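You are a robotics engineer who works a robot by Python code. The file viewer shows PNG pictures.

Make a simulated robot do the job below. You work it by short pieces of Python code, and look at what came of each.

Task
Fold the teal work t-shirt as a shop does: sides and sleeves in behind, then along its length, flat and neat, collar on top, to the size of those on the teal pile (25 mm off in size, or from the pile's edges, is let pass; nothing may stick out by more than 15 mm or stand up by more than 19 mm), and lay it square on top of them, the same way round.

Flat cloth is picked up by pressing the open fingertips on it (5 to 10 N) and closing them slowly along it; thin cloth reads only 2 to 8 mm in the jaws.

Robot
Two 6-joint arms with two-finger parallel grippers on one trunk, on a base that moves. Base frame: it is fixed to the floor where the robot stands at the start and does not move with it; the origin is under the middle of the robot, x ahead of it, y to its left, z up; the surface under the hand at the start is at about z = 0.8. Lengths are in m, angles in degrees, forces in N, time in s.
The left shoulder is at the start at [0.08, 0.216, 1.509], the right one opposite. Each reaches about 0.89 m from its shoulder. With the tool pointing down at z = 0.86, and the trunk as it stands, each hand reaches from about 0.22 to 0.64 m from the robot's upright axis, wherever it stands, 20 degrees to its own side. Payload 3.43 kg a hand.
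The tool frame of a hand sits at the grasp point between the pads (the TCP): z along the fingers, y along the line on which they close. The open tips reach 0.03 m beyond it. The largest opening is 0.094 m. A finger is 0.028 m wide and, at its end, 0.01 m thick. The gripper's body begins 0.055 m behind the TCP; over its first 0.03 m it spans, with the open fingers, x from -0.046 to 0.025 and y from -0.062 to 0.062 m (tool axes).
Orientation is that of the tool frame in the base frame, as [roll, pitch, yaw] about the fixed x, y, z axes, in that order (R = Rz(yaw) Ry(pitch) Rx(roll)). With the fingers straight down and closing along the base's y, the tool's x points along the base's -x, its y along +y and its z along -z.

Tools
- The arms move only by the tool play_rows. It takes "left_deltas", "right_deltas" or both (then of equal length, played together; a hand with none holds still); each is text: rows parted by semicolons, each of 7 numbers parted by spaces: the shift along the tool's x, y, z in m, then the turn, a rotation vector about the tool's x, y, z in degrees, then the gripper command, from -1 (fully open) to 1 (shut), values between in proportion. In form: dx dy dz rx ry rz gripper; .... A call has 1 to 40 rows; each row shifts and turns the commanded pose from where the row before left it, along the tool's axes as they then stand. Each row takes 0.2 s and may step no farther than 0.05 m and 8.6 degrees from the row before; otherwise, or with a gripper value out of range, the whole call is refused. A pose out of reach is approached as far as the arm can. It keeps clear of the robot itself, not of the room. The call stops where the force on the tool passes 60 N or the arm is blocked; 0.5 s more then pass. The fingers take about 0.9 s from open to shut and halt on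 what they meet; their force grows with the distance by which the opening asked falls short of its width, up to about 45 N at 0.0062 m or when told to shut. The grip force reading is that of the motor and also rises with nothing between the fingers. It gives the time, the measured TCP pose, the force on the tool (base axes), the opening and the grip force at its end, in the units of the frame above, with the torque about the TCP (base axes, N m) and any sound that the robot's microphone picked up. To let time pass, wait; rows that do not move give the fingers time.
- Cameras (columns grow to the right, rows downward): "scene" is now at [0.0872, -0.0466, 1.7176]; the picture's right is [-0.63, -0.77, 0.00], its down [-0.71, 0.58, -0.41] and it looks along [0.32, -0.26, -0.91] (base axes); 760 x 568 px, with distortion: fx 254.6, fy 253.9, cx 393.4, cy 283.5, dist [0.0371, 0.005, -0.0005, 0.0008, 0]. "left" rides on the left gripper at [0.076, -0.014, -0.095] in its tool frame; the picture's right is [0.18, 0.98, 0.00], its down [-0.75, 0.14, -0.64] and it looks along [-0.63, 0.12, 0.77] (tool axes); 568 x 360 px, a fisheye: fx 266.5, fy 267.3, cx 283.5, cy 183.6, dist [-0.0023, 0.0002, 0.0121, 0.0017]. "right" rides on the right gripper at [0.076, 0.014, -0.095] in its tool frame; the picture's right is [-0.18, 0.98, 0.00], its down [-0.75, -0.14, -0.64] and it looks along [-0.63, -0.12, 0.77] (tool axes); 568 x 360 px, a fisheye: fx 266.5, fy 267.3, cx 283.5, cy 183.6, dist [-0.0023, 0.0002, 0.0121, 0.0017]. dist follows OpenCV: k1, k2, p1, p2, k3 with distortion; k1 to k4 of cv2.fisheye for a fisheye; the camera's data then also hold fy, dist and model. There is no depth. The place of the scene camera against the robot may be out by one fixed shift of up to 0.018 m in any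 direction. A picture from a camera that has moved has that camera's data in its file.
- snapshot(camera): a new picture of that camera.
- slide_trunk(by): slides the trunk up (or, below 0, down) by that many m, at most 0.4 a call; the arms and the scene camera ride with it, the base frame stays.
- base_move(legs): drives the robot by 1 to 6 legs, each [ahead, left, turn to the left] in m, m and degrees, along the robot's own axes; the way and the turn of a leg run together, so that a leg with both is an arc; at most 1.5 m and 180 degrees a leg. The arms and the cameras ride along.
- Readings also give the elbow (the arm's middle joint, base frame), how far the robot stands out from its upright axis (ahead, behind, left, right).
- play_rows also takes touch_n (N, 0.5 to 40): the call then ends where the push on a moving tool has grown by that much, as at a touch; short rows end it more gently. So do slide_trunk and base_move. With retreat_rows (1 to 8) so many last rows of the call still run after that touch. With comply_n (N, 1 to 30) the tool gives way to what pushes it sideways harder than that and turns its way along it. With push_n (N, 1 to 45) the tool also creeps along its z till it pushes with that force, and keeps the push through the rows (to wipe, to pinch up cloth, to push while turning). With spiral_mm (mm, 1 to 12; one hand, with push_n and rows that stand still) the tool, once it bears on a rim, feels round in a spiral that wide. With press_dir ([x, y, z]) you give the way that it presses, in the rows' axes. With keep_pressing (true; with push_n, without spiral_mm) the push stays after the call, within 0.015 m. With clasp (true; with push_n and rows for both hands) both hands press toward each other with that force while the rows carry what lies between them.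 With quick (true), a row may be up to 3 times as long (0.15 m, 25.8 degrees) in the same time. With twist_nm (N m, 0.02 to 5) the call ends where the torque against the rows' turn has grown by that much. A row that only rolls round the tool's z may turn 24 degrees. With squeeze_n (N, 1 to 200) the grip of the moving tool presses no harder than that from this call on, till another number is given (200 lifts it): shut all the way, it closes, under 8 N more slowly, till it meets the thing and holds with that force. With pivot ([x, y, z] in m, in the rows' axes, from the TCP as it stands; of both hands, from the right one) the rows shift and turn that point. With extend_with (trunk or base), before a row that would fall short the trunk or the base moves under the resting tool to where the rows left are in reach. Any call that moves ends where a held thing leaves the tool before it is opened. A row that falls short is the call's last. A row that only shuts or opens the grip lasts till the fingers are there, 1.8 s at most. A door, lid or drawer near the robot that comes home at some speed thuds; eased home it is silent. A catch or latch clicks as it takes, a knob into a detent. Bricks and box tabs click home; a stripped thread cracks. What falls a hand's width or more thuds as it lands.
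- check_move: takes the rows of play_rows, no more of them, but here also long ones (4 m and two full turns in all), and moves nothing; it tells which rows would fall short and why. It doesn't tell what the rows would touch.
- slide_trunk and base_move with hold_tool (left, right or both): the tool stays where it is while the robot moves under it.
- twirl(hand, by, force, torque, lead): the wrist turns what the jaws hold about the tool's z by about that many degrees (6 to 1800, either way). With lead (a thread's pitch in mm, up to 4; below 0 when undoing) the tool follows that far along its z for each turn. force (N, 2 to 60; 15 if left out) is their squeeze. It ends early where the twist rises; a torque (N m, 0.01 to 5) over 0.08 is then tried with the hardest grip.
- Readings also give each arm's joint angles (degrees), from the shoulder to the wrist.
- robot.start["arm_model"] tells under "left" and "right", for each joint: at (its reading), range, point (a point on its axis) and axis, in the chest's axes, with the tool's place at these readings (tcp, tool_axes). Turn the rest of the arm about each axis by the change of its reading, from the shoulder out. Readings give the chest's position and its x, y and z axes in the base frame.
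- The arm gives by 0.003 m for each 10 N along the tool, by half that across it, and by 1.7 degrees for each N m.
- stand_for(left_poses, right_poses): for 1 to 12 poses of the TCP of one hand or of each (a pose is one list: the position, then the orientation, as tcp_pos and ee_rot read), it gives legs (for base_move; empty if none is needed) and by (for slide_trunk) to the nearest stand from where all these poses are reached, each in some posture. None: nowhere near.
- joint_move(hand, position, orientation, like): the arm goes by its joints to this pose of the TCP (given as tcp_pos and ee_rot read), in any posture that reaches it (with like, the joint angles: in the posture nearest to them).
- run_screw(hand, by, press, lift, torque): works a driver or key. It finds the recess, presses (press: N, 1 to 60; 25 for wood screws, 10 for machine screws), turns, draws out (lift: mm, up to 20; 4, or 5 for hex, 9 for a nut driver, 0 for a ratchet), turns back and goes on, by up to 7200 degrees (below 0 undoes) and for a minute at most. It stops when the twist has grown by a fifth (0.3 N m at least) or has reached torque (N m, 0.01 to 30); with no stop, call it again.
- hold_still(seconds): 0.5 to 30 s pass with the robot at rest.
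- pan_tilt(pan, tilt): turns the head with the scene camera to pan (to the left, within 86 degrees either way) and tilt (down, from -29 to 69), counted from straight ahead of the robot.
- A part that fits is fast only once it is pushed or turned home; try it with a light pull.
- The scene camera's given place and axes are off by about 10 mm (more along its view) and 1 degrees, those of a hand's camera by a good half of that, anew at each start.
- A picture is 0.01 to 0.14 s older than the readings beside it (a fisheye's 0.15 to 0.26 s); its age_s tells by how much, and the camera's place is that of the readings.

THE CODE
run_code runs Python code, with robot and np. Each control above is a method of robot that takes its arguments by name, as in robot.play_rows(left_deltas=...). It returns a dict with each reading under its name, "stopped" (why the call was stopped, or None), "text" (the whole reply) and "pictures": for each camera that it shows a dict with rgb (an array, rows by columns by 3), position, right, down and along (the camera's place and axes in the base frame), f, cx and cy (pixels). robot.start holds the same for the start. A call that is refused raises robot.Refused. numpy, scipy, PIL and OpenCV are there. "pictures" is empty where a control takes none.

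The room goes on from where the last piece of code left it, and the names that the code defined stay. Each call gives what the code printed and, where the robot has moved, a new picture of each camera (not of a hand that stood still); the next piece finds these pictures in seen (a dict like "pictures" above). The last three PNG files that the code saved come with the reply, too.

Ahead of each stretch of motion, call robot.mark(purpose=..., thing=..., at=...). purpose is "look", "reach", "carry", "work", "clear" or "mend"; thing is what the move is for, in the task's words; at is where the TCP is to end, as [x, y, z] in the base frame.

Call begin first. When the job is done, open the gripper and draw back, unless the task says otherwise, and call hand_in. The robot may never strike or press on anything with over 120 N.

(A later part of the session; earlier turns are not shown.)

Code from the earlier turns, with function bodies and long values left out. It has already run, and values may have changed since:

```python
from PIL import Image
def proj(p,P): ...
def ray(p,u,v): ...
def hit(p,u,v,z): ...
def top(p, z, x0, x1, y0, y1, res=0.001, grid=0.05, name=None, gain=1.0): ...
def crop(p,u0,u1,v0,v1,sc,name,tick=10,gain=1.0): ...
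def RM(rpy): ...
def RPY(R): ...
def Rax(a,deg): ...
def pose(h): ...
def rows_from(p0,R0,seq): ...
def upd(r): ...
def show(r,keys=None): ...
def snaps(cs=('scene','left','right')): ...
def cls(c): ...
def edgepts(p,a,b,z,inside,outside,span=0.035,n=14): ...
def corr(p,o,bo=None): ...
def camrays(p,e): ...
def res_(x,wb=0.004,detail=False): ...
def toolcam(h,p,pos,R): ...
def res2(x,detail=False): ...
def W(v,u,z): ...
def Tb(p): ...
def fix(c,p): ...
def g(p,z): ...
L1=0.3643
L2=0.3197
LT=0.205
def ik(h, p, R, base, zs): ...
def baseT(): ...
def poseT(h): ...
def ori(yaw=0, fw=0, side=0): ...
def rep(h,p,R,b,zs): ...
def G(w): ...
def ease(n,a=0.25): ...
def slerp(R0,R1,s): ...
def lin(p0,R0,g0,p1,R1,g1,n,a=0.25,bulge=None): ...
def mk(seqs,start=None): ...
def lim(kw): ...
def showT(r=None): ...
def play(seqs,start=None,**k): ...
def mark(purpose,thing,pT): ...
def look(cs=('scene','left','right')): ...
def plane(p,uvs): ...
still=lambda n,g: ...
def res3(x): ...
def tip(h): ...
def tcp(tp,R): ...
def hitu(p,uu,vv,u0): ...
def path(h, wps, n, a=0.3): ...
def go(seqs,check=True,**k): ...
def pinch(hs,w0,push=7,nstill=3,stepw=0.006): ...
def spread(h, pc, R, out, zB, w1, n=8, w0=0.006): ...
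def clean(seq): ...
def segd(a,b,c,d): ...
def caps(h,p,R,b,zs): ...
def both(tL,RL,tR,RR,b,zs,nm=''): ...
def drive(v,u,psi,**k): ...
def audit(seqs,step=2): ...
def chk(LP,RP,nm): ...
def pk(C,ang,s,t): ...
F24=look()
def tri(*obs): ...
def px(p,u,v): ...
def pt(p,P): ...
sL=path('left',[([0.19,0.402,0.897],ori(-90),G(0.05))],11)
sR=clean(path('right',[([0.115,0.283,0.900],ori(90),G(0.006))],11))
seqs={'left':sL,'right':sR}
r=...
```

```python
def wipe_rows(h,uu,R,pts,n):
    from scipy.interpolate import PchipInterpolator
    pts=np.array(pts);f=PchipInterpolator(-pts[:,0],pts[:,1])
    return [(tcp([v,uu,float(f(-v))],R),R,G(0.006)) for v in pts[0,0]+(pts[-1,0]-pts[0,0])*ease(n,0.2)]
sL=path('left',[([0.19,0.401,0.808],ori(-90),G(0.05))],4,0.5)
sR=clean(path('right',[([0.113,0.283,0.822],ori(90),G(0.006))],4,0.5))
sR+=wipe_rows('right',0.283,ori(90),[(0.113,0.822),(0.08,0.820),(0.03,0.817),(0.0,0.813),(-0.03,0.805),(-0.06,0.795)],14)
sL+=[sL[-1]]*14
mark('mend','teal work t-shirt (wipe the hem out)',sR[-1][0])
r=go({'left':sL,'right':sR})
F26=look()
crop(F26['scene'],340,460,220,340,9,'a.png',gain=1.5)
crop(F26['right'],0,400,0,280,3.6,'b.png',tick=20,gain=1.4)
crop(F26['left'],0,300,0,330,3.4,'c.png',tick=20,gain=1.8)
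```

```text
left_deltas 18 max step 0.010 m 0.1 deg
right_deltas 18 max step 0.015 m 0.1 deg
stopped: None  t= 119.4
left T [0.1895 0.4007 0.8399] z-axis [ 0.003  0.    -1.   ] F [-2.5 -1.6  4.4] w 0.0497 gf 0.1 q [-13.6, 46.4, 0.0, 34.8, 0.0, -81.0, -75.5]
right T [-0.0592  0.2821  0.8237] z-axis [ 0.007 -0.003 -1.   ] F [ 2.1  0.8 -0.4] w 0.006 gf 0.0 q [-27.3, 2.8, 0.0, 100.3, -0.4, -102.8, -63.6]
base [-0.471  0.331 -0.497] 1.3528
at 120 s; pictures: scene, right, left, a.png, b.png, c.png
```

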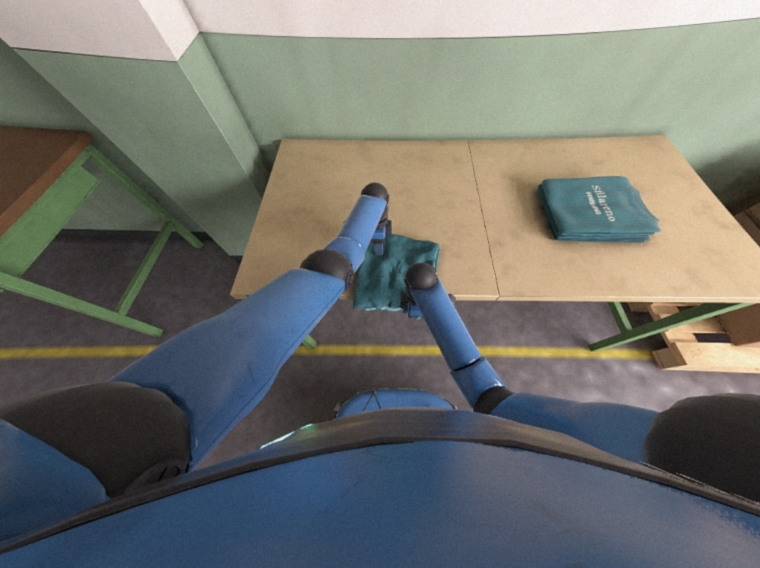

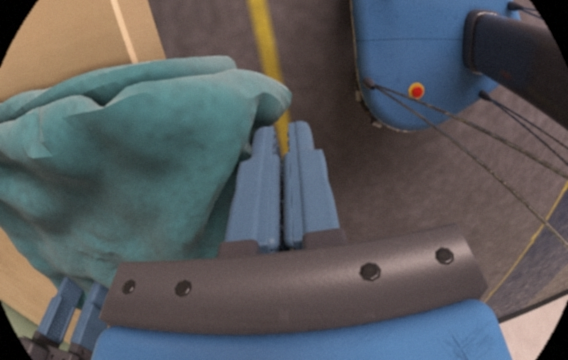

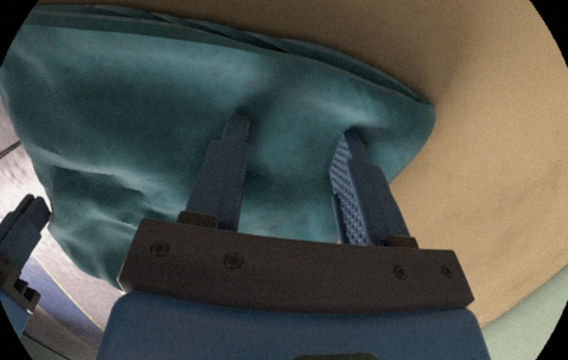

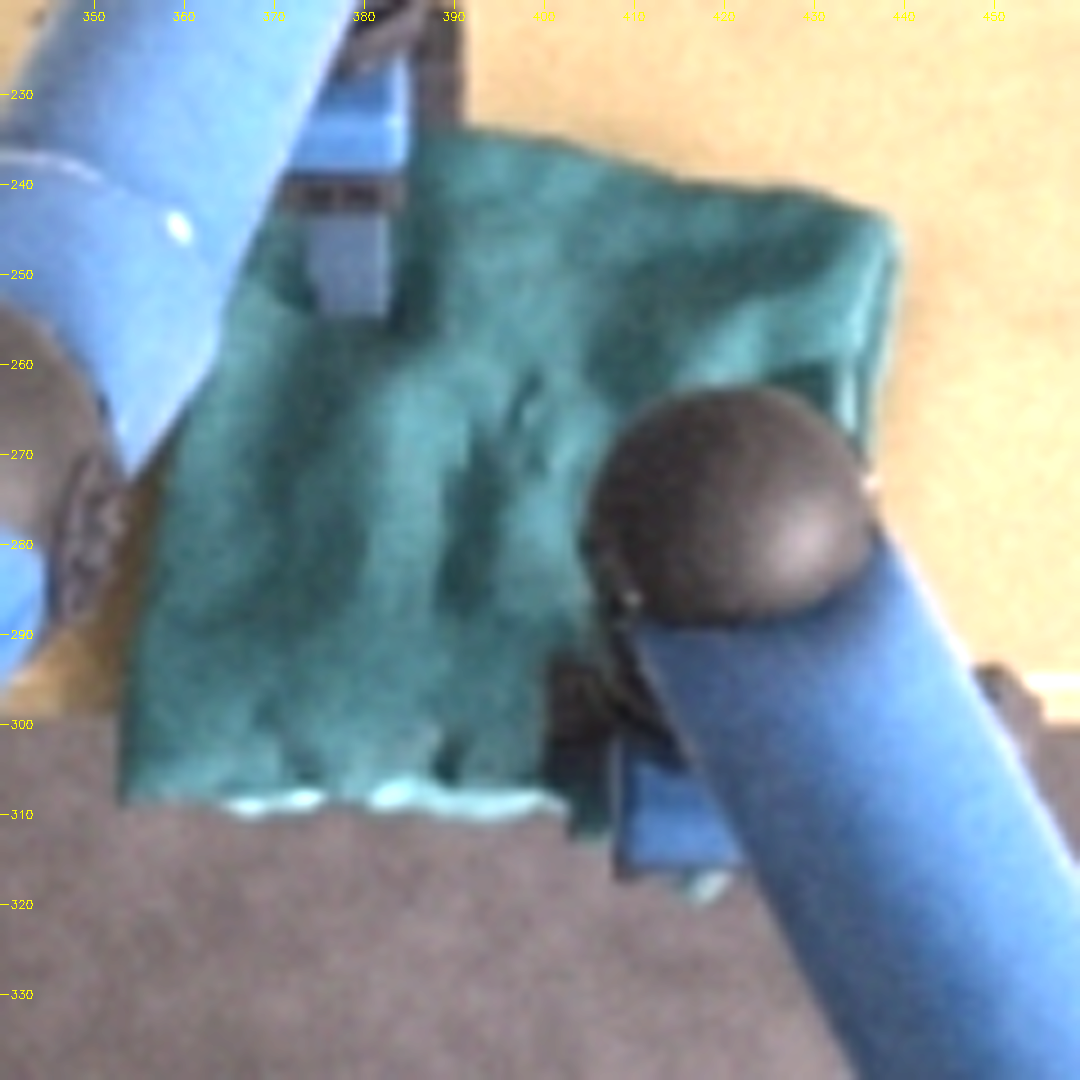

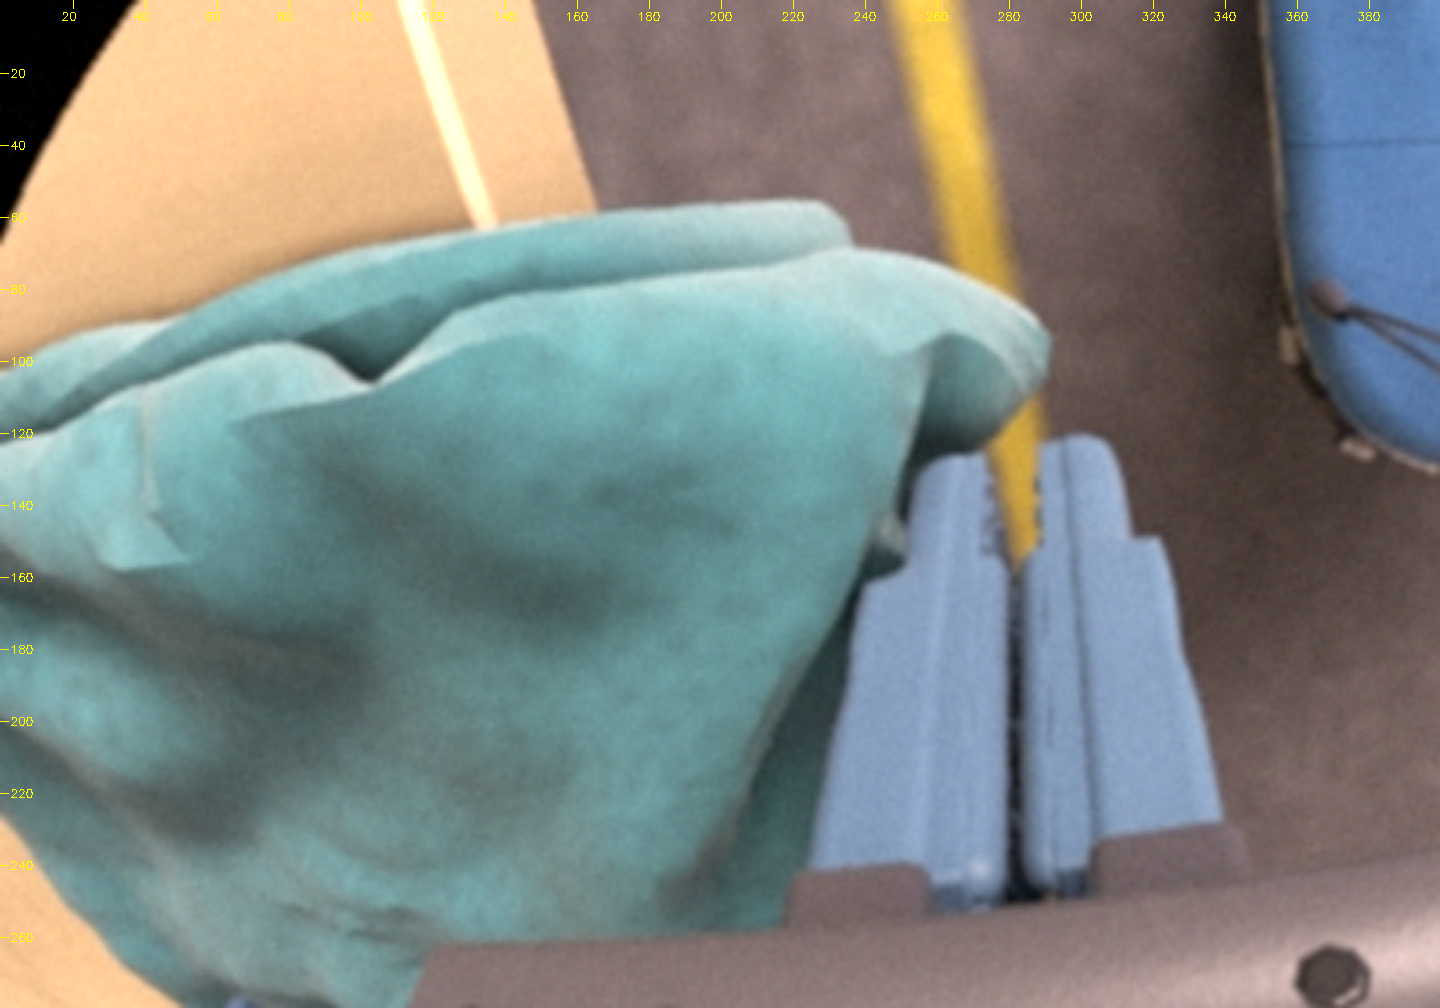

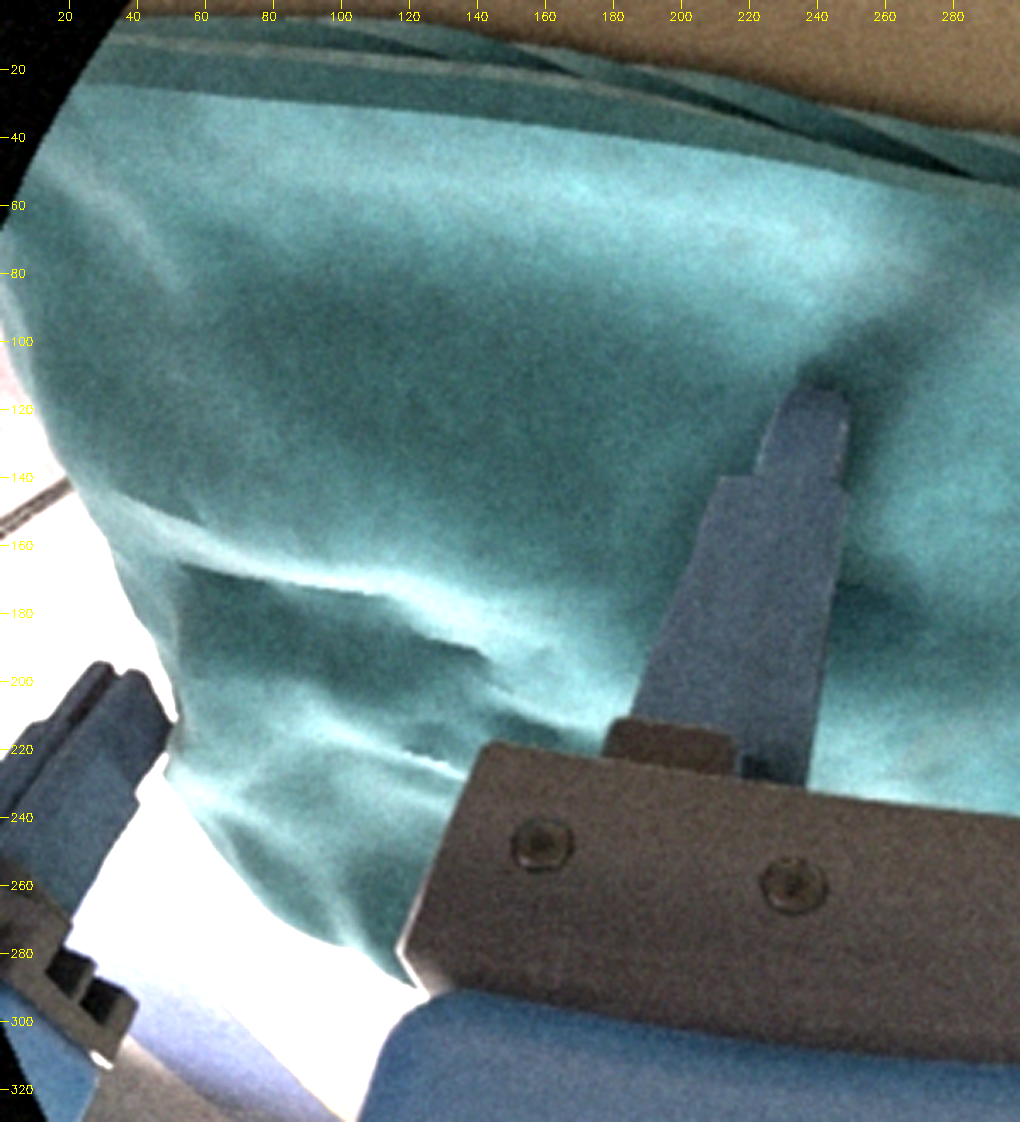

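```python
top(F26['scene'],0.818,-0.15,0.33,0.08,0.58,res=0.0005,grid=0.02,gain=1.5,name='a.png')
a=top(F26['left'],0.818,-0.1,0.3,0.16,0.52,res=0.00045,grid=0.02,gain=1.5);b_=top(F26['right'],0.815,-0.1,0.3,0.16,0.52,res=0.00045,grid=0.02,gain=1.3)
Image.fromarray(np.hstack([a,b_])).save('b.png')
for nm,uv in[('shoulder corner',(232,58)),('hem corner',(291,95)),('hem notch',(258,96)),('slab top',(133,60)),('slab bottom',(164,55))]:
    print(nm,[hitu(F26['right'],*uv,uu).round(3) for uu in(0.21,0.225,0.24)])
```

```text
shoulder corner [array([-0.07 ,  0.21 ,  0.907]), array([-0.051,  0.225,  0.823]), array([-0.032,  0.24 ,  0.739])]
hem corner [array([-0.072,  0.21 ,  0.911]), array([-0.07 ,  0.225,  0.871]), array([-0.069,  0.24 ,  0.831])]
hem notch [array([-0.071,  0.21 ,  0.911]), array([-0.064,  0.225,  0.868]), array([-0.057,  0.24 ,  0.826])]
slab top [array([-0.058,  0.21 ,  0.892]), array([0.089, 0.225, 0.661]), array([0.236, 0.24 , 0.429])]
slab bottom [array([-0.064,  0.21 ,  0.899]), array([0.016, 0.225, 0.735]), array([0.097, 0.24 , 0.571])]
at 120 s; pictures: a.png, b.png
```

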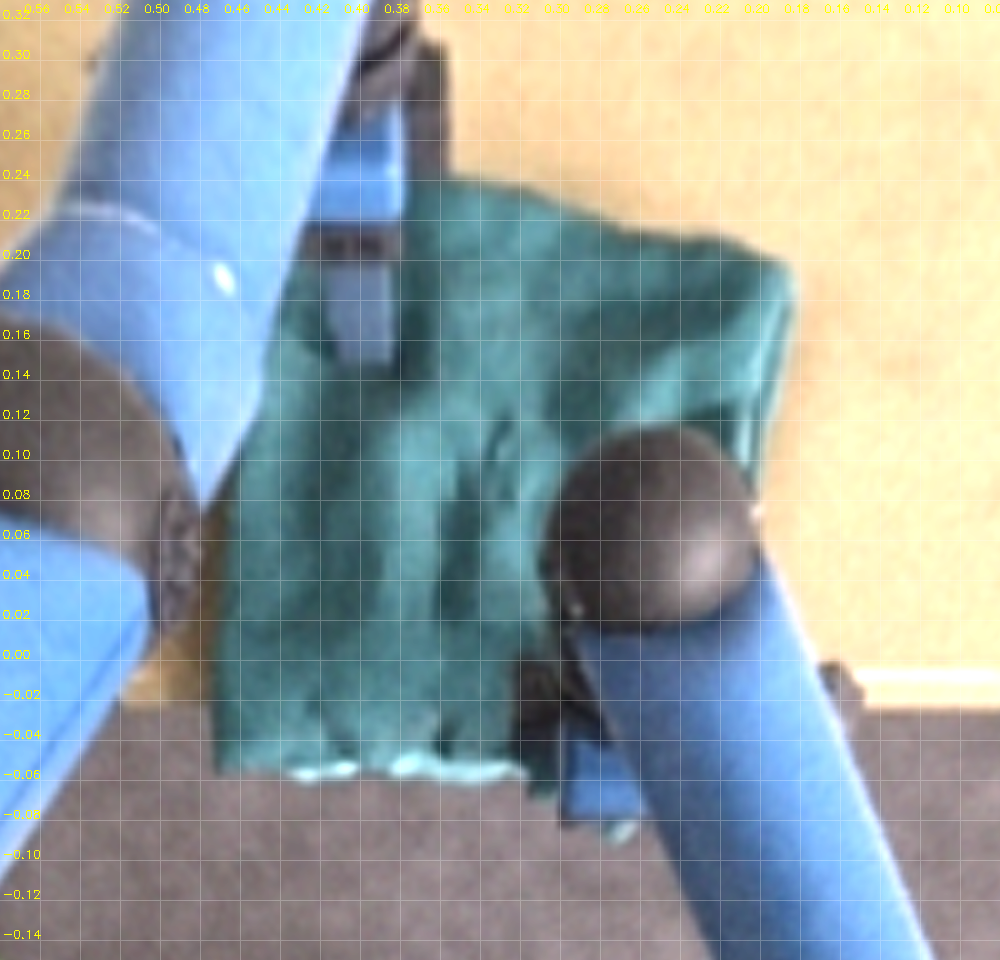

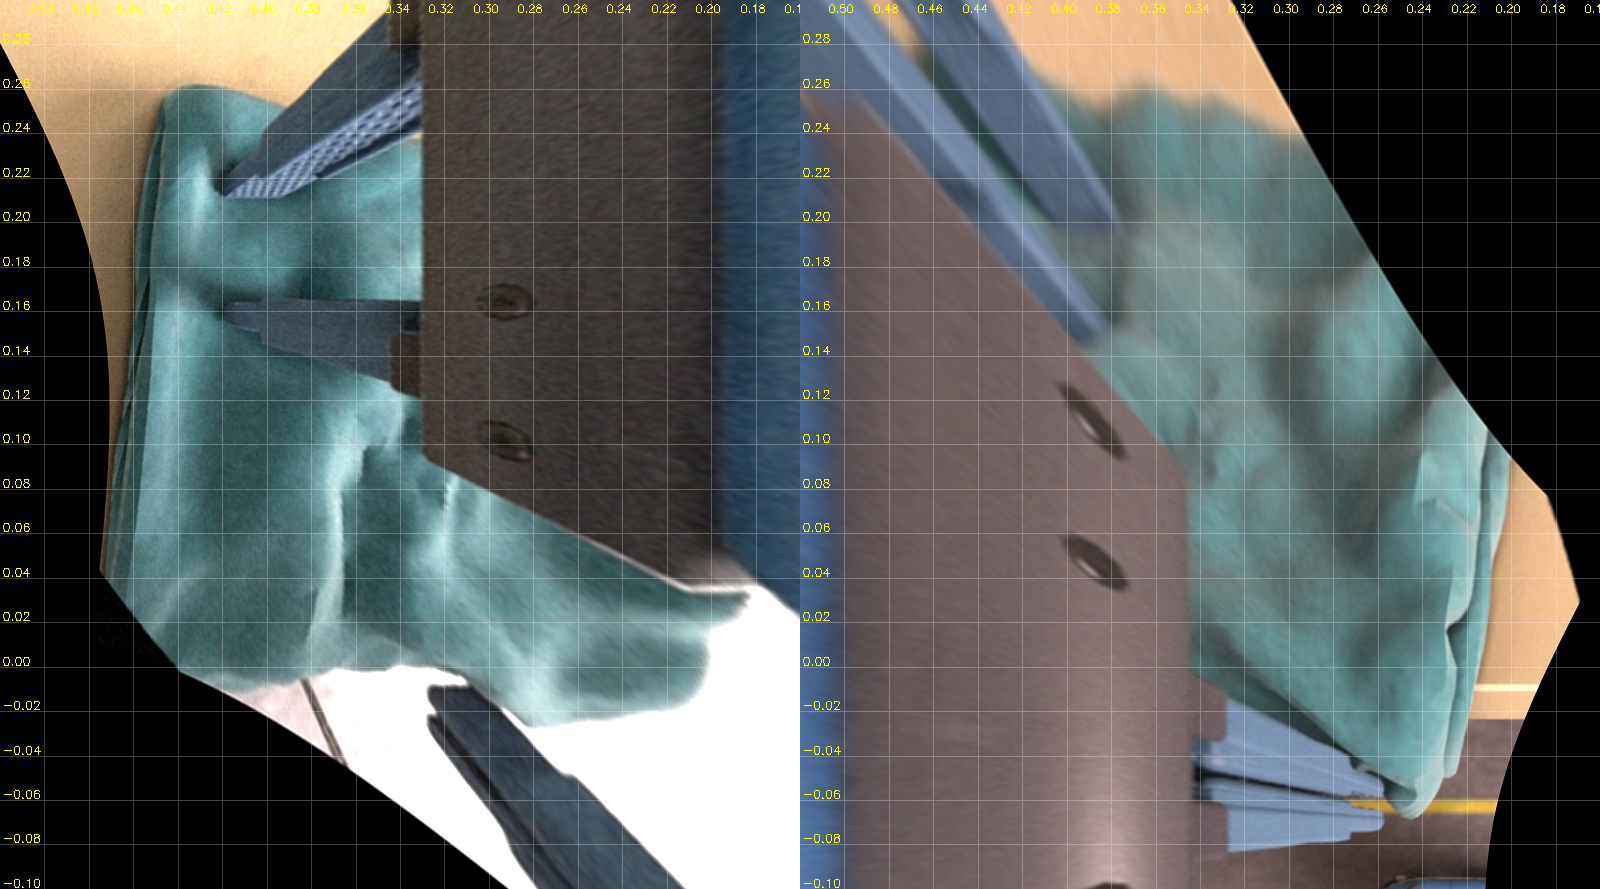

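```python
Rr=ori(90,12)
sR=clean(path('right',[([-0.085,0.28,0.81],ori(90,2),G(0.006)),([-0.06,0.27,0.865],ori(90,5),G(0.006)),([0.08,0.24,0.885],ori(90,10),G(0.006)),([0.158,0.225,0.85],Rr,G(0.006)),([0.163,0.225,0.812],Rr,G(0.006))],14))
t0=tip('left');pl,Rl=poseT('left')
sL=[(pl,Rl,G(0.05))]*14
for s in ease(8,0.3):
    R=Rax([0,0,1],10*s)@Rr; sR.append((tcp([0.163+0.058*s,0.225+0.003*s,0.812],R),R,G(0.006)))
    R2=Rax([0,0,1],6*s)@Rl; sL.append((pl+[0.003*s,0,0],R2,G(0.05)))
seqs={'left':sL,'right':sR};audit(seqs,4)
mark('mend','teal work t-shirt (square it up)',sR[-1][0])
r=go(seqs)
F27=look()
top(F27['scene'],0.818,-0.15,0.33,0.08,0.58,res=0.0005,grid=0.02,gain=1.5,name='a.png')
a=top(F27['left'],0.818,-0.1,0.3,0.16,0.52,res=0.00045,grid=0.02,gain=1.5);b_=top(F27['right'],0.815,-0.1,0.3,0.14,0.5,res=0.00045,grid=0.02,gain=1.3)
Image.fromarray(np.hstack([a,b_])).save('b.png')
```

```text
row 22     L[-14  48  32   0 -80 -70] 0.674 | R[-11  40  46   0 -74  90] 0.655 | gap 0.073 wr-wr body 0.213
row 18     L[-14  47  33   0 -80 -73] 0.673 | R[-12  33  59   1 -80  84] 0.630 | gap 0.074 wr-wr body 0.186
row 14     L[-14  47  35   0 -81 -76] 0.671 | R[-13  27  68   3 -84  78] 0.605 | gap 0.078 wr-bar body 0.162
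row 10     L[-14  47  35   0 -81 -76] 0.671 | R[-14  23  86   3 -99  77] 0.548 | gap 0.081 wr-bar body 0.144
row 6      L[-14  47  35   0 -81 -76] 0.671 | R[ -23    7  111    3 -111   69] 0.450 | gap 0.113 fore-wr body 0.078
row 2      L[-14  47  35   0 -81 -76] 0.671 | R[ -29   -1  107    1 -104   62] 0.466 | gap 0.118 fore-wr body 0.065
left_deltas 22 max step 0.000 m 1.0 deg
right_deltas 22 max step 0.038 m 1.6 deg
stopped: None  t= 124.9
left T [0.193  0.4015 0.8401] z-axis [ 0.005 -0.001 -1.   ] F [-0.5 -0.1  3.4] w 0.0497 gf 0.1 q [-13.5, 47.7, 0.0, 32.2, 0.0, -79.7, -69.9]
right T [0.2147 0.2267 0.8417] z-axis [ 0.197  0.032 -0.98 ] F [-1.   0.8  2.2] w 0.006 gf 0.3 q [-11.0, 40.4, 0.0, 45.7, -0.2, -74.6, -89.3]
base [-0.472  0.332 -0.497] 1.3528
at 126 s; pictures: scene, right, left, a.png, b.png
```

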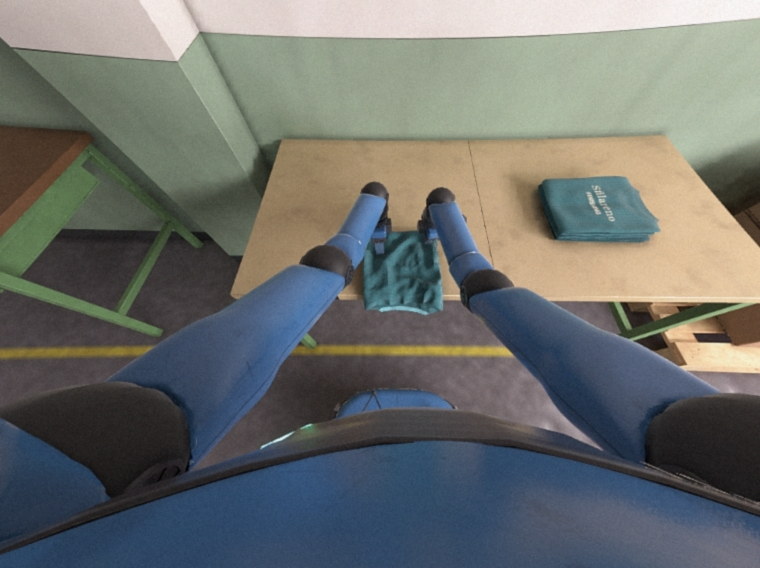

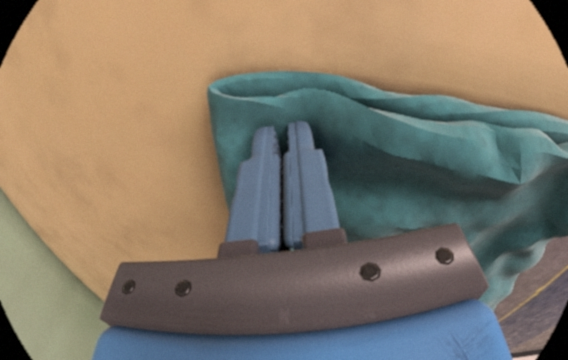

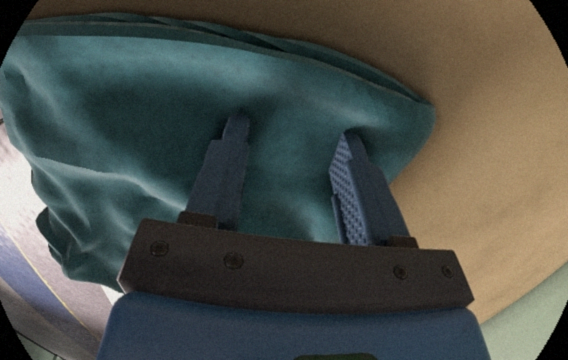

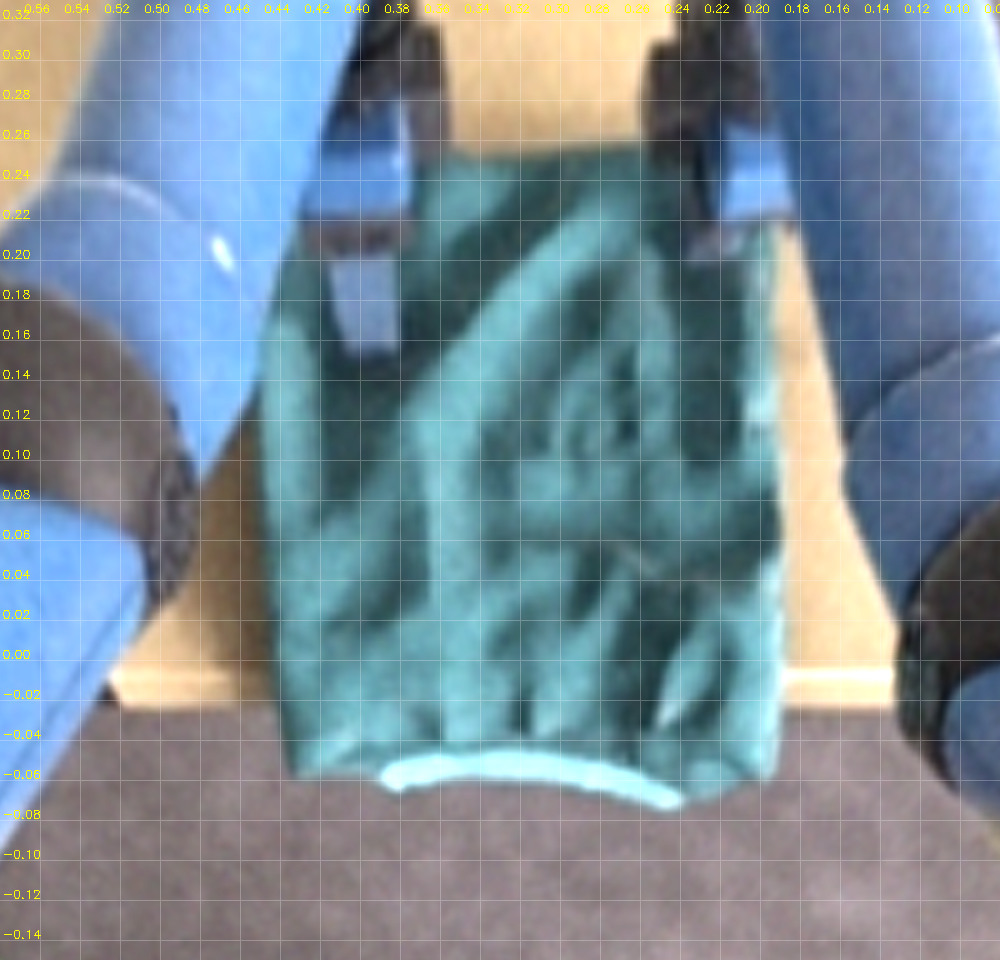

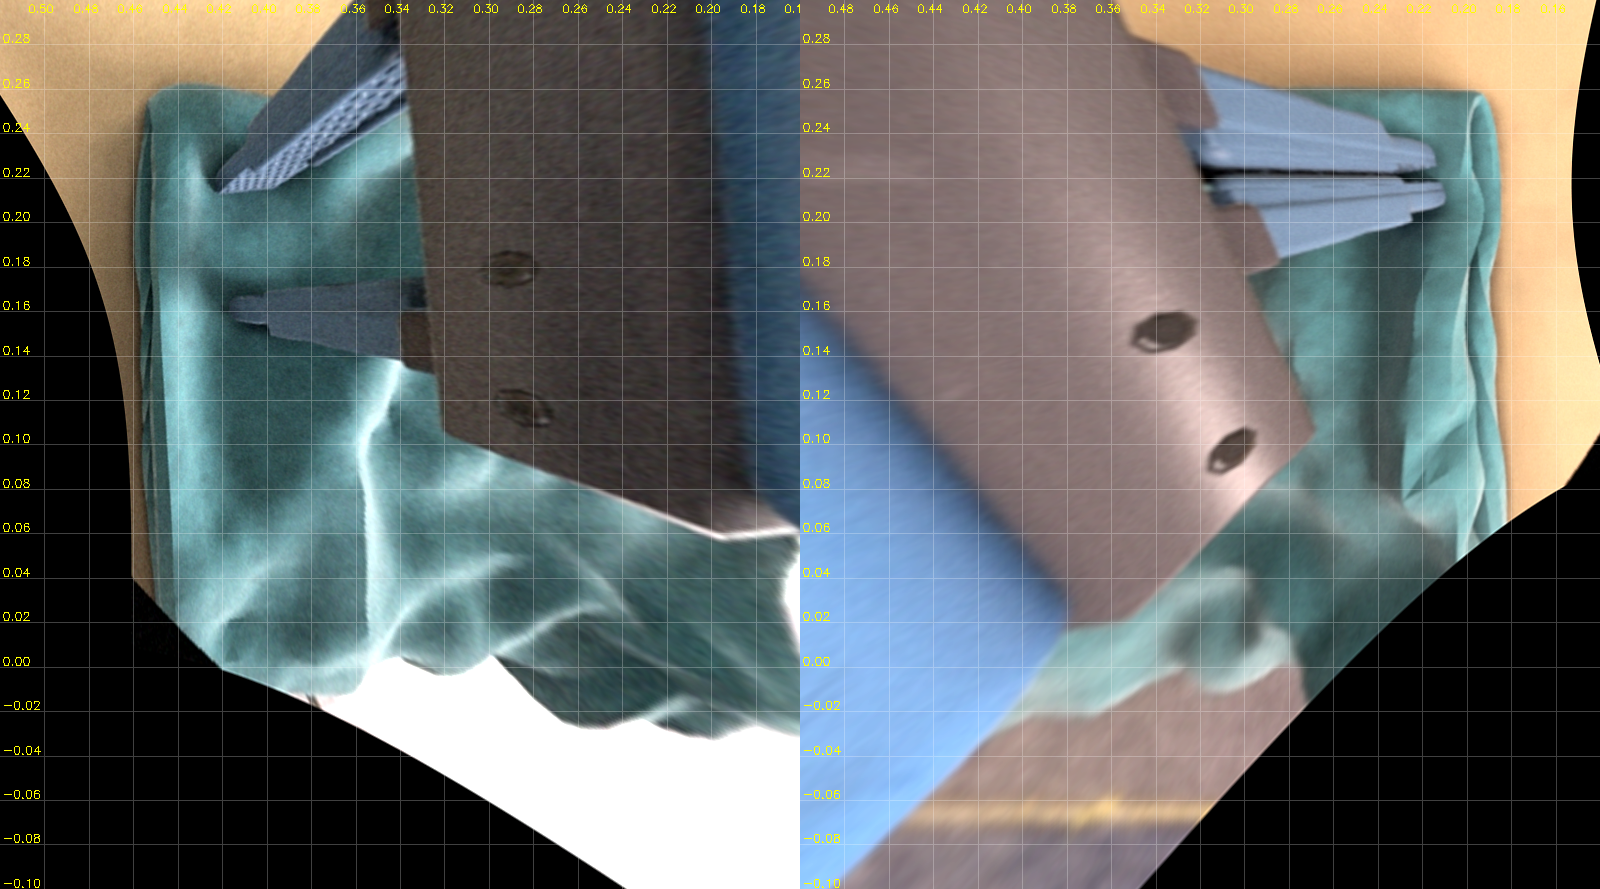

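```python
import time
F28=look()
Image.fromarray(F28['scene']['rgb']).resize((1520,1136),Image.BICUBIC).save('s.png')
Image.fromarray(np.hstack([F28['left']['rgb'],F28['right']['rgb']])).resize((1704,540),Image.BICUBIC).save('h.png')
top(F28['scene'],0.815,-0.15,0.55,-0.7,0.6,res=0.001,name='t.png')
print(baseT(),tip('left'),tip('right'))
print(L1,L2,LT)
```

```text
((np.float64(-0.4718143478714727), np.float64(0.33164178135846656), np.float64(-0.49658063826602383)), np.float64(1.3528)) [0.19320804 0.40141863 0.81010046] [0.2206019  0.22770057 0.8123023 ]
0.3643 0.3197 0.205
at 126 s; pictures: s.png, h.png, t.png
```

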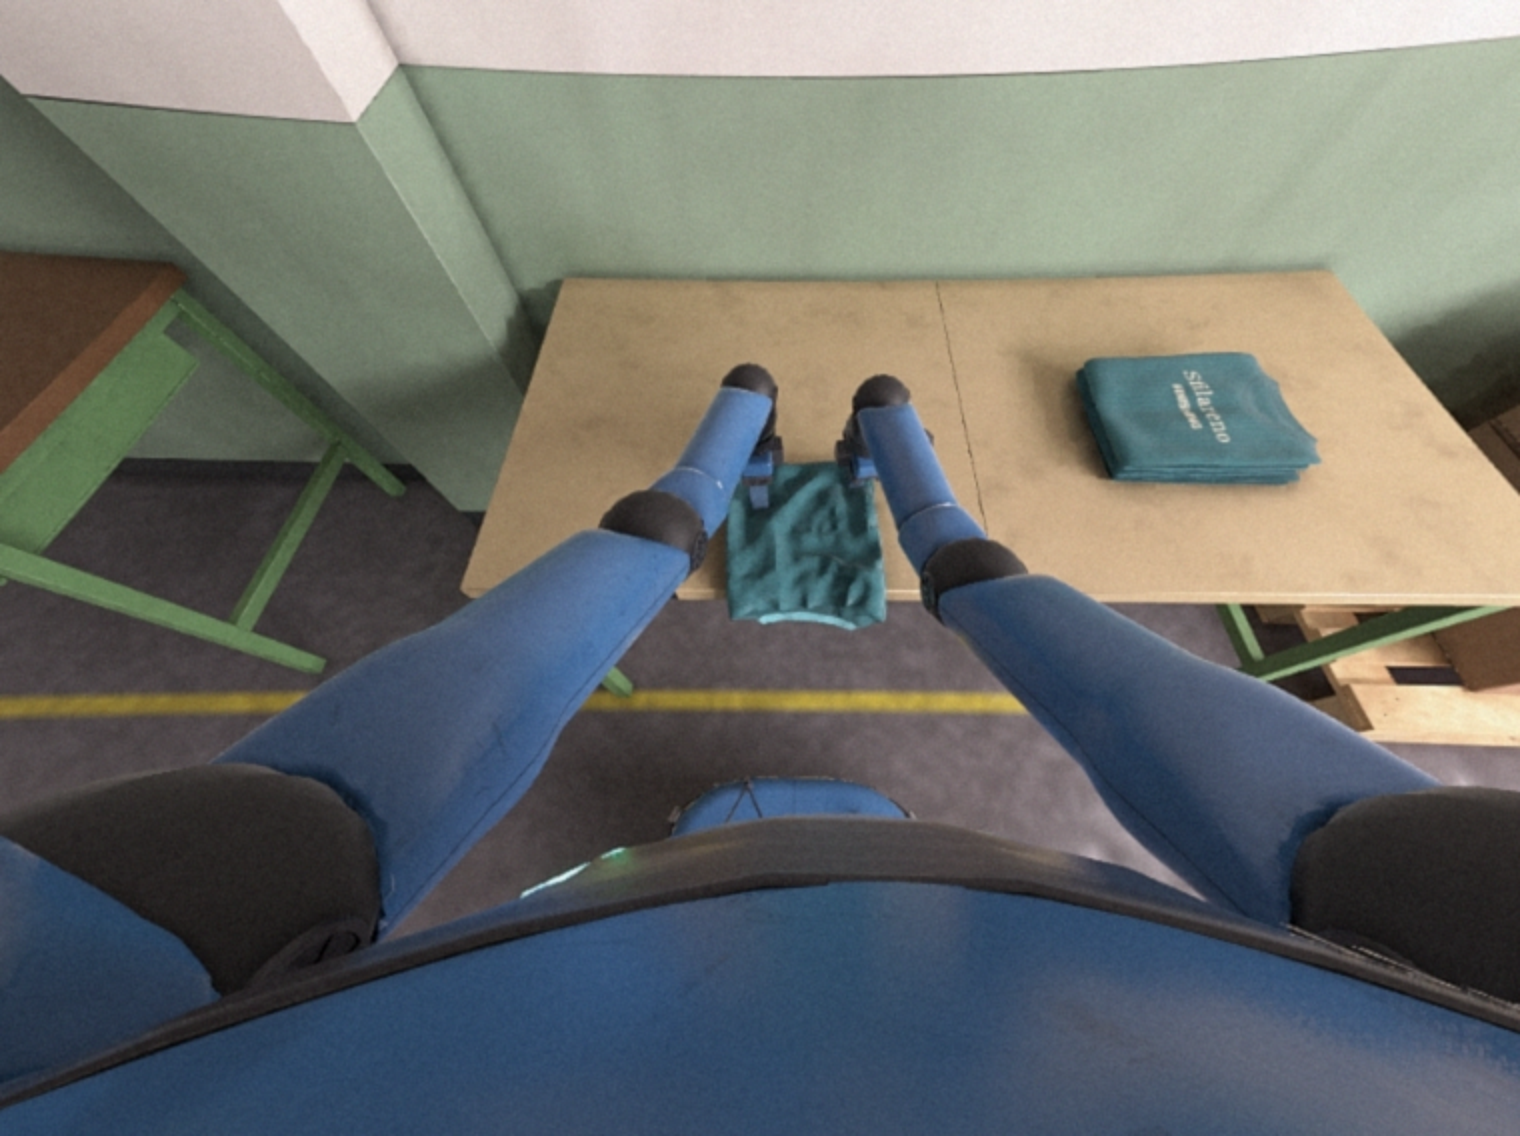

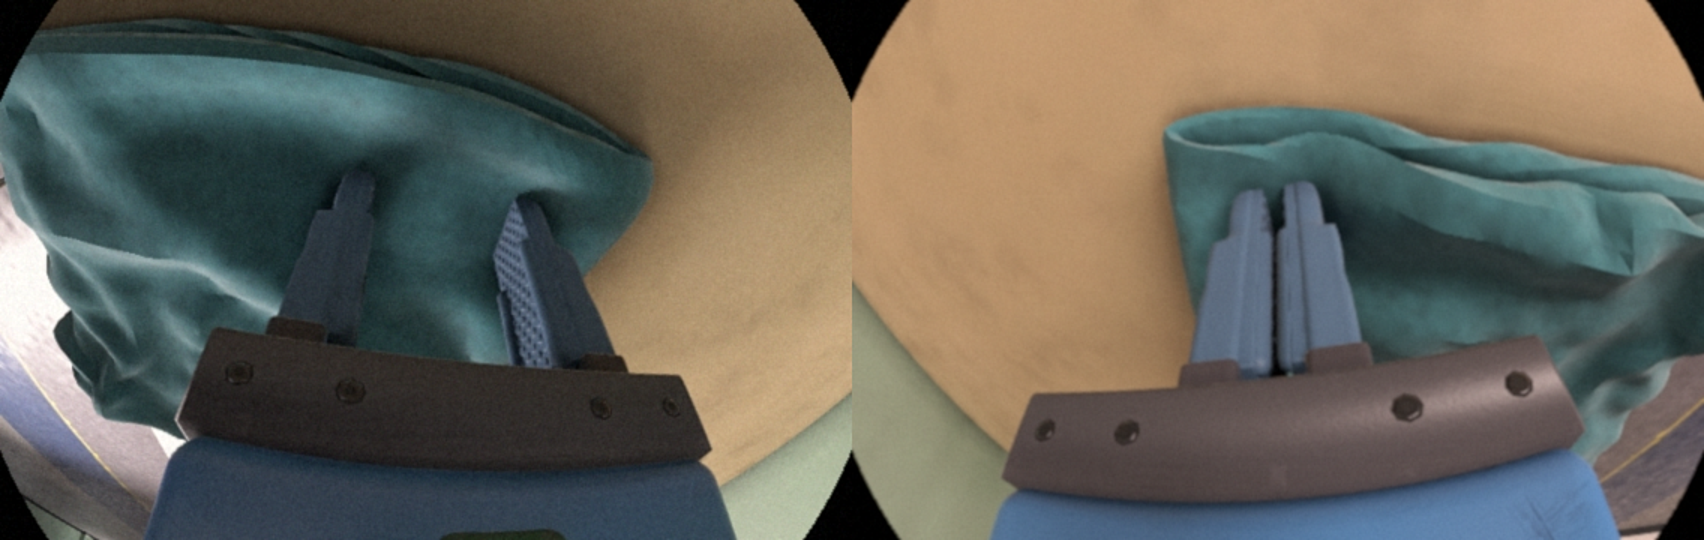

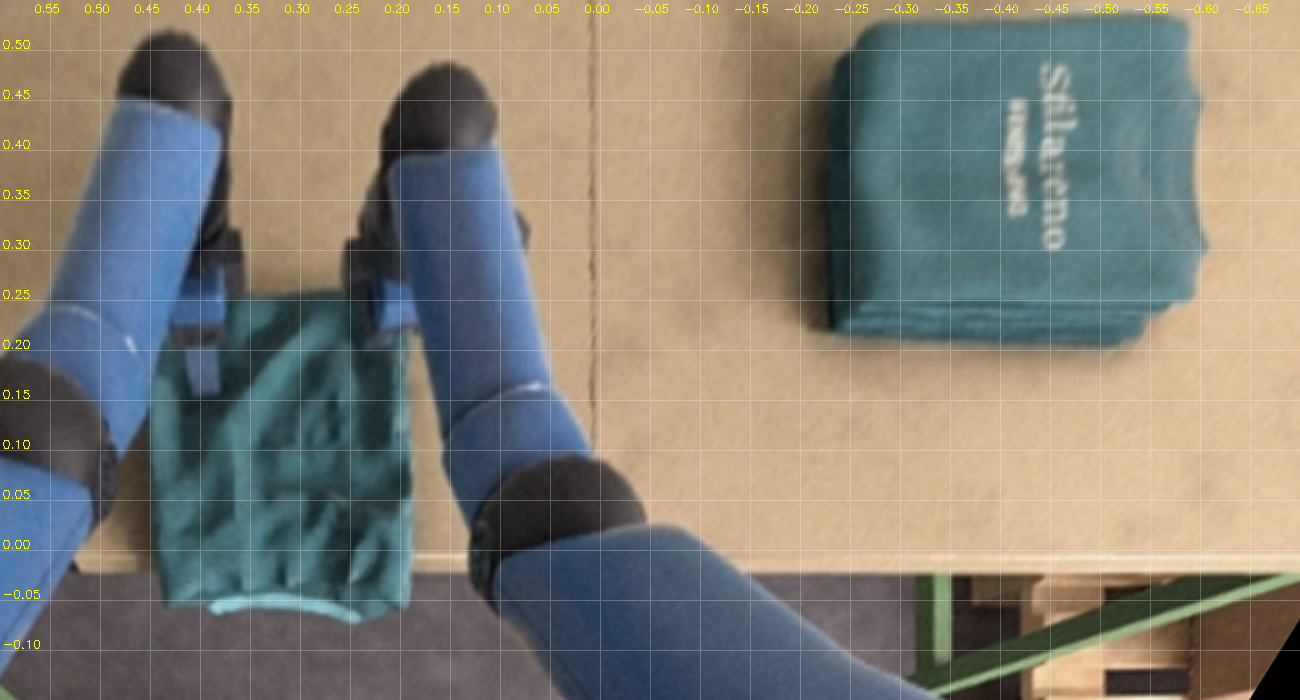

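```python
b,zs=baseT()
print('clamp')
for D in (0.472,0.55):
  for z_ in (1.06,1.10,1.15):
    bb=(-D,b[1],b[2])
    for nm,v,z,fw in(('pre',-0.11,0.755,90),('in',-0.01,0.805,90)):
        both([v,0.408,z],ori(-90,fw),[v,0.217,z],ori(90,fw),bb,z_,'%s %.2f %.2f'%(nm,D,z_))
print('lift')
for v,z,fw,z_ in((0.0,0.85,75,1.10),(0.03,0.92,60,1.10),(0.03,1.0,50,1.2),(0.05,1.15,30,1.5),(0.08,1.15,20,1.5),(0.1,1.15,10,1.5)):
    both([v,0.408,z],ori(-90,fw),[v,0.217,z],ori(90,fw),b,z_,'%.2f %.2f %d'%(v,z,fw))
print('lay')
for bb,z_ in(((-0.20,-0.28,-40),1.5),((-0.20,-0.20,-40),1.5),((-0.20,-0.35,-40),1.45),((-0.20,-0.41,-40),1.40)):
  print(bb,z_)
  for u,z,sd in((-0.24,1.14,0),(-0.30,1.07,5),(-0.38,0.99,15),(-0.45,0.92,25),(-0.512,0.86,35)):
    # yaw of the pair -90: left -> -180, right -> 0
    both([0.455,u,z],ori(180,0,sd),[0.265,u,z],ori(0,0,sd),bb,z_,'%.2f %.2f %d'%(u,z,sd))
print({h:[(j.get('range')) for j in robot.start['arm_model'][h]['joints']] if 'joints' in robot.start['arm_model'][h] else robot.start['arm_model'][h] for h in('left','right')})
```

```text
clamp
pre 0.47 1.06 L[-71 -34 134 -87 -72 -10] 0.338 | R[-65 -40 136  87 -64   6] 0.325 | gap 0.087 wr-wr body -0.018
in 0.47 1.06 L[-43 -23 136 -67 -48 -33] 0.325 | R[-35 -26 139  61 -40  36] 0.312 | gap 0.087 wr-wr body 0.050
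pre 0.47 1.10 L[-71 -34 126 -89 -72  -2] 0.375 | R[-65 -40 129 -89  64 179] 0.363 J7 | gap 0.087 wr-wr body -0.018
in 0.47 1.10 L[-43 -24 130 -74 -46 -22] 0.357 | R[-35 -28 132  70 -37  24] 0.346 | gap 0.087 wr-wr body 0.050
pre 0.47 1.15 L[ -71  -33  117   88   72 -174] 0.421 J7 | R[-65 -38 119 -86  65 170] 0.411 J7 | gap 0.087 wr-wr body -0.018
in 0.47 1.15 L[-43 -25 121 -83 -44  -9] 0.399 | R[-35 -28 123  82 -35   9] 0.389 | gap 0.087 wr-wr body 0.051
pre 0.55 1.06 L[-48 -27 130 -79 -50 -17] 0.357 | R[-39 -31 132  77 -40  17] 0.346 | gap 0.087 wr-wr body 0.042
in 0.55 1.06 L[-31 -12 128 -55 -40 -43] 0.366 | R[-25 -14 130  46 -35  50] 0.356 | gap 0.087 wr-wr body 0.064
pre 0.55 1.10 L[-48 -27 123 -85 -49  -7] 0.392 | R[-39 -31 125  85 -39   6] 0.381 | gap 0.087 wr-wr body 0.043
in 0.55 1.10 L[-31 -14 122 -63 -36 -32] 0.395 | R[-25 -16 124  55 -30  39] 0.386 | gap 0.087 wr-wr body 0.064
pre 0.55 1.15 L[ -48  -27  113   87   48 -176] 0.436 J7 | R[-39 -30 115 -84  39 172] 0.427 J7 | gap 0.087 wr-wr body 0.042
in 0.55 1.15 L[-31 -15 114 -75 -33 -17] 0.434 | R[-25 -17 116  71 -26  21] 0.425 | gap 0.087 wr-wr body 0.064
lift
0.00 0.85 75 L[-40 -15 144 -43 -66 -56] 0.286 | R[-32 -18 146  35 -61  62] 0.272 J4 | gap 0.087 wr-wr body 0.055
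0.03 0.92 60 L[ -32   12  148  -29 -102  -79] 0.265 J4 | R[ -25   10  150   22 -102   82] 0.251 J4 | gap 0.087 wr-wr body 0.073
0.03 1.00 50 L[ -29   16  144  -25 -113  -80] 0.282 | R[ -23   15  147   19 -113   83] 0.269 J6 J4 | gap 0.087 wr-wr body 0.087
0.05 1.15 30 L[ -23   11  125  -12 -108  -73] 0.381 | R[ -18   10  127    9 -107   78] 0.372 | gap 0.087 wr-wr body 0.087
0.08 1.15 20 L[ -19   21  114   -7 -116  -75] 0.433 J6 | R[ -15   20  116    5 -116   79] 0.427 J6 | gap 0.087 wr-wr body 0.124
0.10 1.15 10 L[ -17   29  102   -3 -122  -75] 0.485 J6 | R[ -13   28  104    3 -122   79] 0.479 J6 | gap 0.087 wr-wr body 0.157
lay
(-0.2, -0.28, -40) 1.5
-0.24 1.14 0 L[  31   27  104    0 -131 -171] 0.478 J6 J7 | R[ -65   48   65    0 -113  -25] 0.613 J6 | gap -0.063 fore-bar body 0.047
-0.30 1.07 5 L[  21   24   94   -5 -120 -164] 0.519 J6 | R[ -58   39   69   -5 -106  -19] 0.603 | gap -0.025 fore-wr body 0.056
-0.38 0.99 15 L[   9   30   69  -13 -106 -152] 0.602 | R[-46  32  65 -15 -95  -8] 0.614 | gap 0.014 fore-wr body 0.081
-0.45 0.92 25 L[   0   52   13  -19  -82 -134] 0.699 REACH | R[-34  35  45 -25 -83   9] 0.657 | gap 0.065 fore-wr body 0.127
-0.51 0.86 35 L[  -7   50   13  -23  -90 -128] 0.799 REACH | R[-25  46  13 -35 -73  31] 0.719 REACH | gap 0.077 fore-wr body 0.191
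(-0.2, -0.2, -40) 1.5
-0.24 1.14 0 L[  21   30  100    0 -129 -161] 0.497 J6 | R[ -58   43   75    0 -118  -18] 0.584 J6 | gap -0.052 fore-bar body 0.064
-0.30 1.07 5 L[  13   29   86   -5 -118 -155] 0.548 J6 | R[ -50   36   75   -5 -110  -12] 0.585 | gap 0.000 fore-bar body 0.075
-0.38 0.99 15 L[   2   39   53  -12 -101 -143] 0.643 | R[-37  32  66 -15 -98   1] 0.612 | gap 0.037 fore-wr body 0.107
-0.45 0.92 25 L[  -5   55   13  -17  -86 -130] 0.746 REACH | R[-26  39  37 -24 -83  18] 0.668 | gap 0.072 fore-wr body 0.167
-0.51 0.86 35 L[ -11   52   13  -21  -93 -125] 0.850 REACH | R[-17  47  13 -33 -77  36] 0.740 REACH | gap 0.082 fore-wr body 0.218
(-0.2, -0.35, -40) 1.45
-0.24 1.14 0 L[  40   31  108    0 -139 -180] 0.462 J6 J7 | R[ -71   58   55    0 -113  -31] 0.638 | gap -0.054 fore-fing body 0.047
-0.30 1.07 5 L[  29   25  102   -6 -129 -173] 0.486 J6 J7 | R[ -64   46   65   -5 -109  -26] 0.613 | gap -0.054 fore-wr body 0.047
-0.38 0.99 15 L[  16   25   85  -15 -116 -162] 0.551 J6 | R[ -53   35   69  -15 -100  -16] 0.604 | gap -0.015 fore-wr body 0.063
-0.45 0.92 25 L[   5   34   55  -21 -104 -148] 0.637 | R[-42  32  59 -25 -90  -2] 0.629 | gap 0.028 fore-wr body 0.094
-0.51 0.86 35 L[  -2   51   13  -25  -89 -132] 0.731 REACH | R[-32  41  29 -35 -78  19] 0.677 | gap 0.070 fore-wr body 0.154
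(-0.2, -0.41, -40) 1.4
-0.24 1.14 0 L[  47   37  108    0 -146  173] 0.459 J6 J7 | R[ -75   70   39    0 -108  -35] 0.667 | gap -0.038 up-fing body 0.050
-0.30 1.07 5 L[  37   29  107   -7 -136  178] 0.466 J6 J7 | R[ -69   54   58   -5 -110  -31] 0.630 | gap -0.060 fore-bar body 0.045
-0.38 0.99 15 L[  22   25   96  -17 -124 -172] 0.512 J6 J7 | R[ -59   40   69  -15 -104  -23] 0.602 | gap -0.046 fore-wr body 0.053
-0.45 0.92 25 L[  11   28   75  -24 -114 -159] 0.585 J6 | R[-48  33  67 -25 -95 -11] 0.610 | gap -0.003 fore-wr body 0.077
-0.51 0.86 35 L[   2   43   34  -27  -99 -141] 0.672 | R[-38  33  52 -35 -87   5] 0.645 | gap 0.047 fore-wr body 0.111
{'left': {'at': [-24.61, 26.29, 0.0, 88.95, 0.06, -115.18, 24.68], 'range': [[-107.0, 107.0], [-66.0, 124.0], [0.0, 0.0], [2.0, 147.0], [-164.0, 164.0], [-115.0, 115.0], [-172.0, 172.0]], 'point': [[0.0797, 0.2157, 0.1021], [0.0797, 0.2157, 0.0002], [0.1235, 0.1957, -0.0973], [0.2559, 0.135, -0.3083], [0.3538, 0.0902, -0.2984], [0.5314, 0.0088, -0.2063], [0.5314, 0.0087, -0.2763]], 'axis': [[-0.0002, 0.0001, 1.0], [-0.4165, -0.9091, 0.0], [0.0, 0.0, 0.0], [-0.4165, -0.9091, 0.0], [-0.8223, 0.3767, -0.4266], [-0.4169, -0.9089, 0.0009], [-0.0008, 0.0014, 1.0]], 'slides': [False, False, False, False, False, False, False], 'tcp': [0.5315, 0.0085, -0.4113], 'tool_axes': [[-1.0, -0.0007, -0.0008], [-0.0007, 1.0, -0.0014], [0.0008, -0.0014, -1.0]]}, 'right': {'at': [31.02, -9.11, 0.0, 118.81, -0.03, -109.71, -31.03], 'range': [[-107.0, 107.0], [-66.0, 124.0], [0.0, 0.0], [2.0, 147.0], [-164.0, 164.0], [-115.0, 115.0], [-172.0, 172.0]], 'point': [[0.0797, -0.2155, 0.1021], [0.0797, -0.2155, 0.0002], [0.065, -0.2067, -0.1071], [0.0619, -0.2048, -0.3635], [0.1546, -0.2606, -0.364], [0.3288, -0.3653, -0.2912], [0.3288, -0.3654, -0.3612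]], 'axis': [[0.0002, -0.0001, -1.0], [-0.5154, -0.857, 0.0], [0.0, 0.0, 0.0], [-0.5154, -0.857, 0.0], [0.8067, -0.4852, 0.3374], [-0.5155, -0.8569, 0.0004], [-0.0002, -0.0004, -1.0]], 'slides': [False, False, False, False, False, False, False], 'tcp': [0.3288, -0.3654, -0.4962], 'tool_axes': [[-1.0, 0.0001, 0.0002], [0.0001, 1.0, -0.0004], [-0.0002, -0.0004, -1.0]]}}
at 126 s; pictures: none, as the robot has not moved
```

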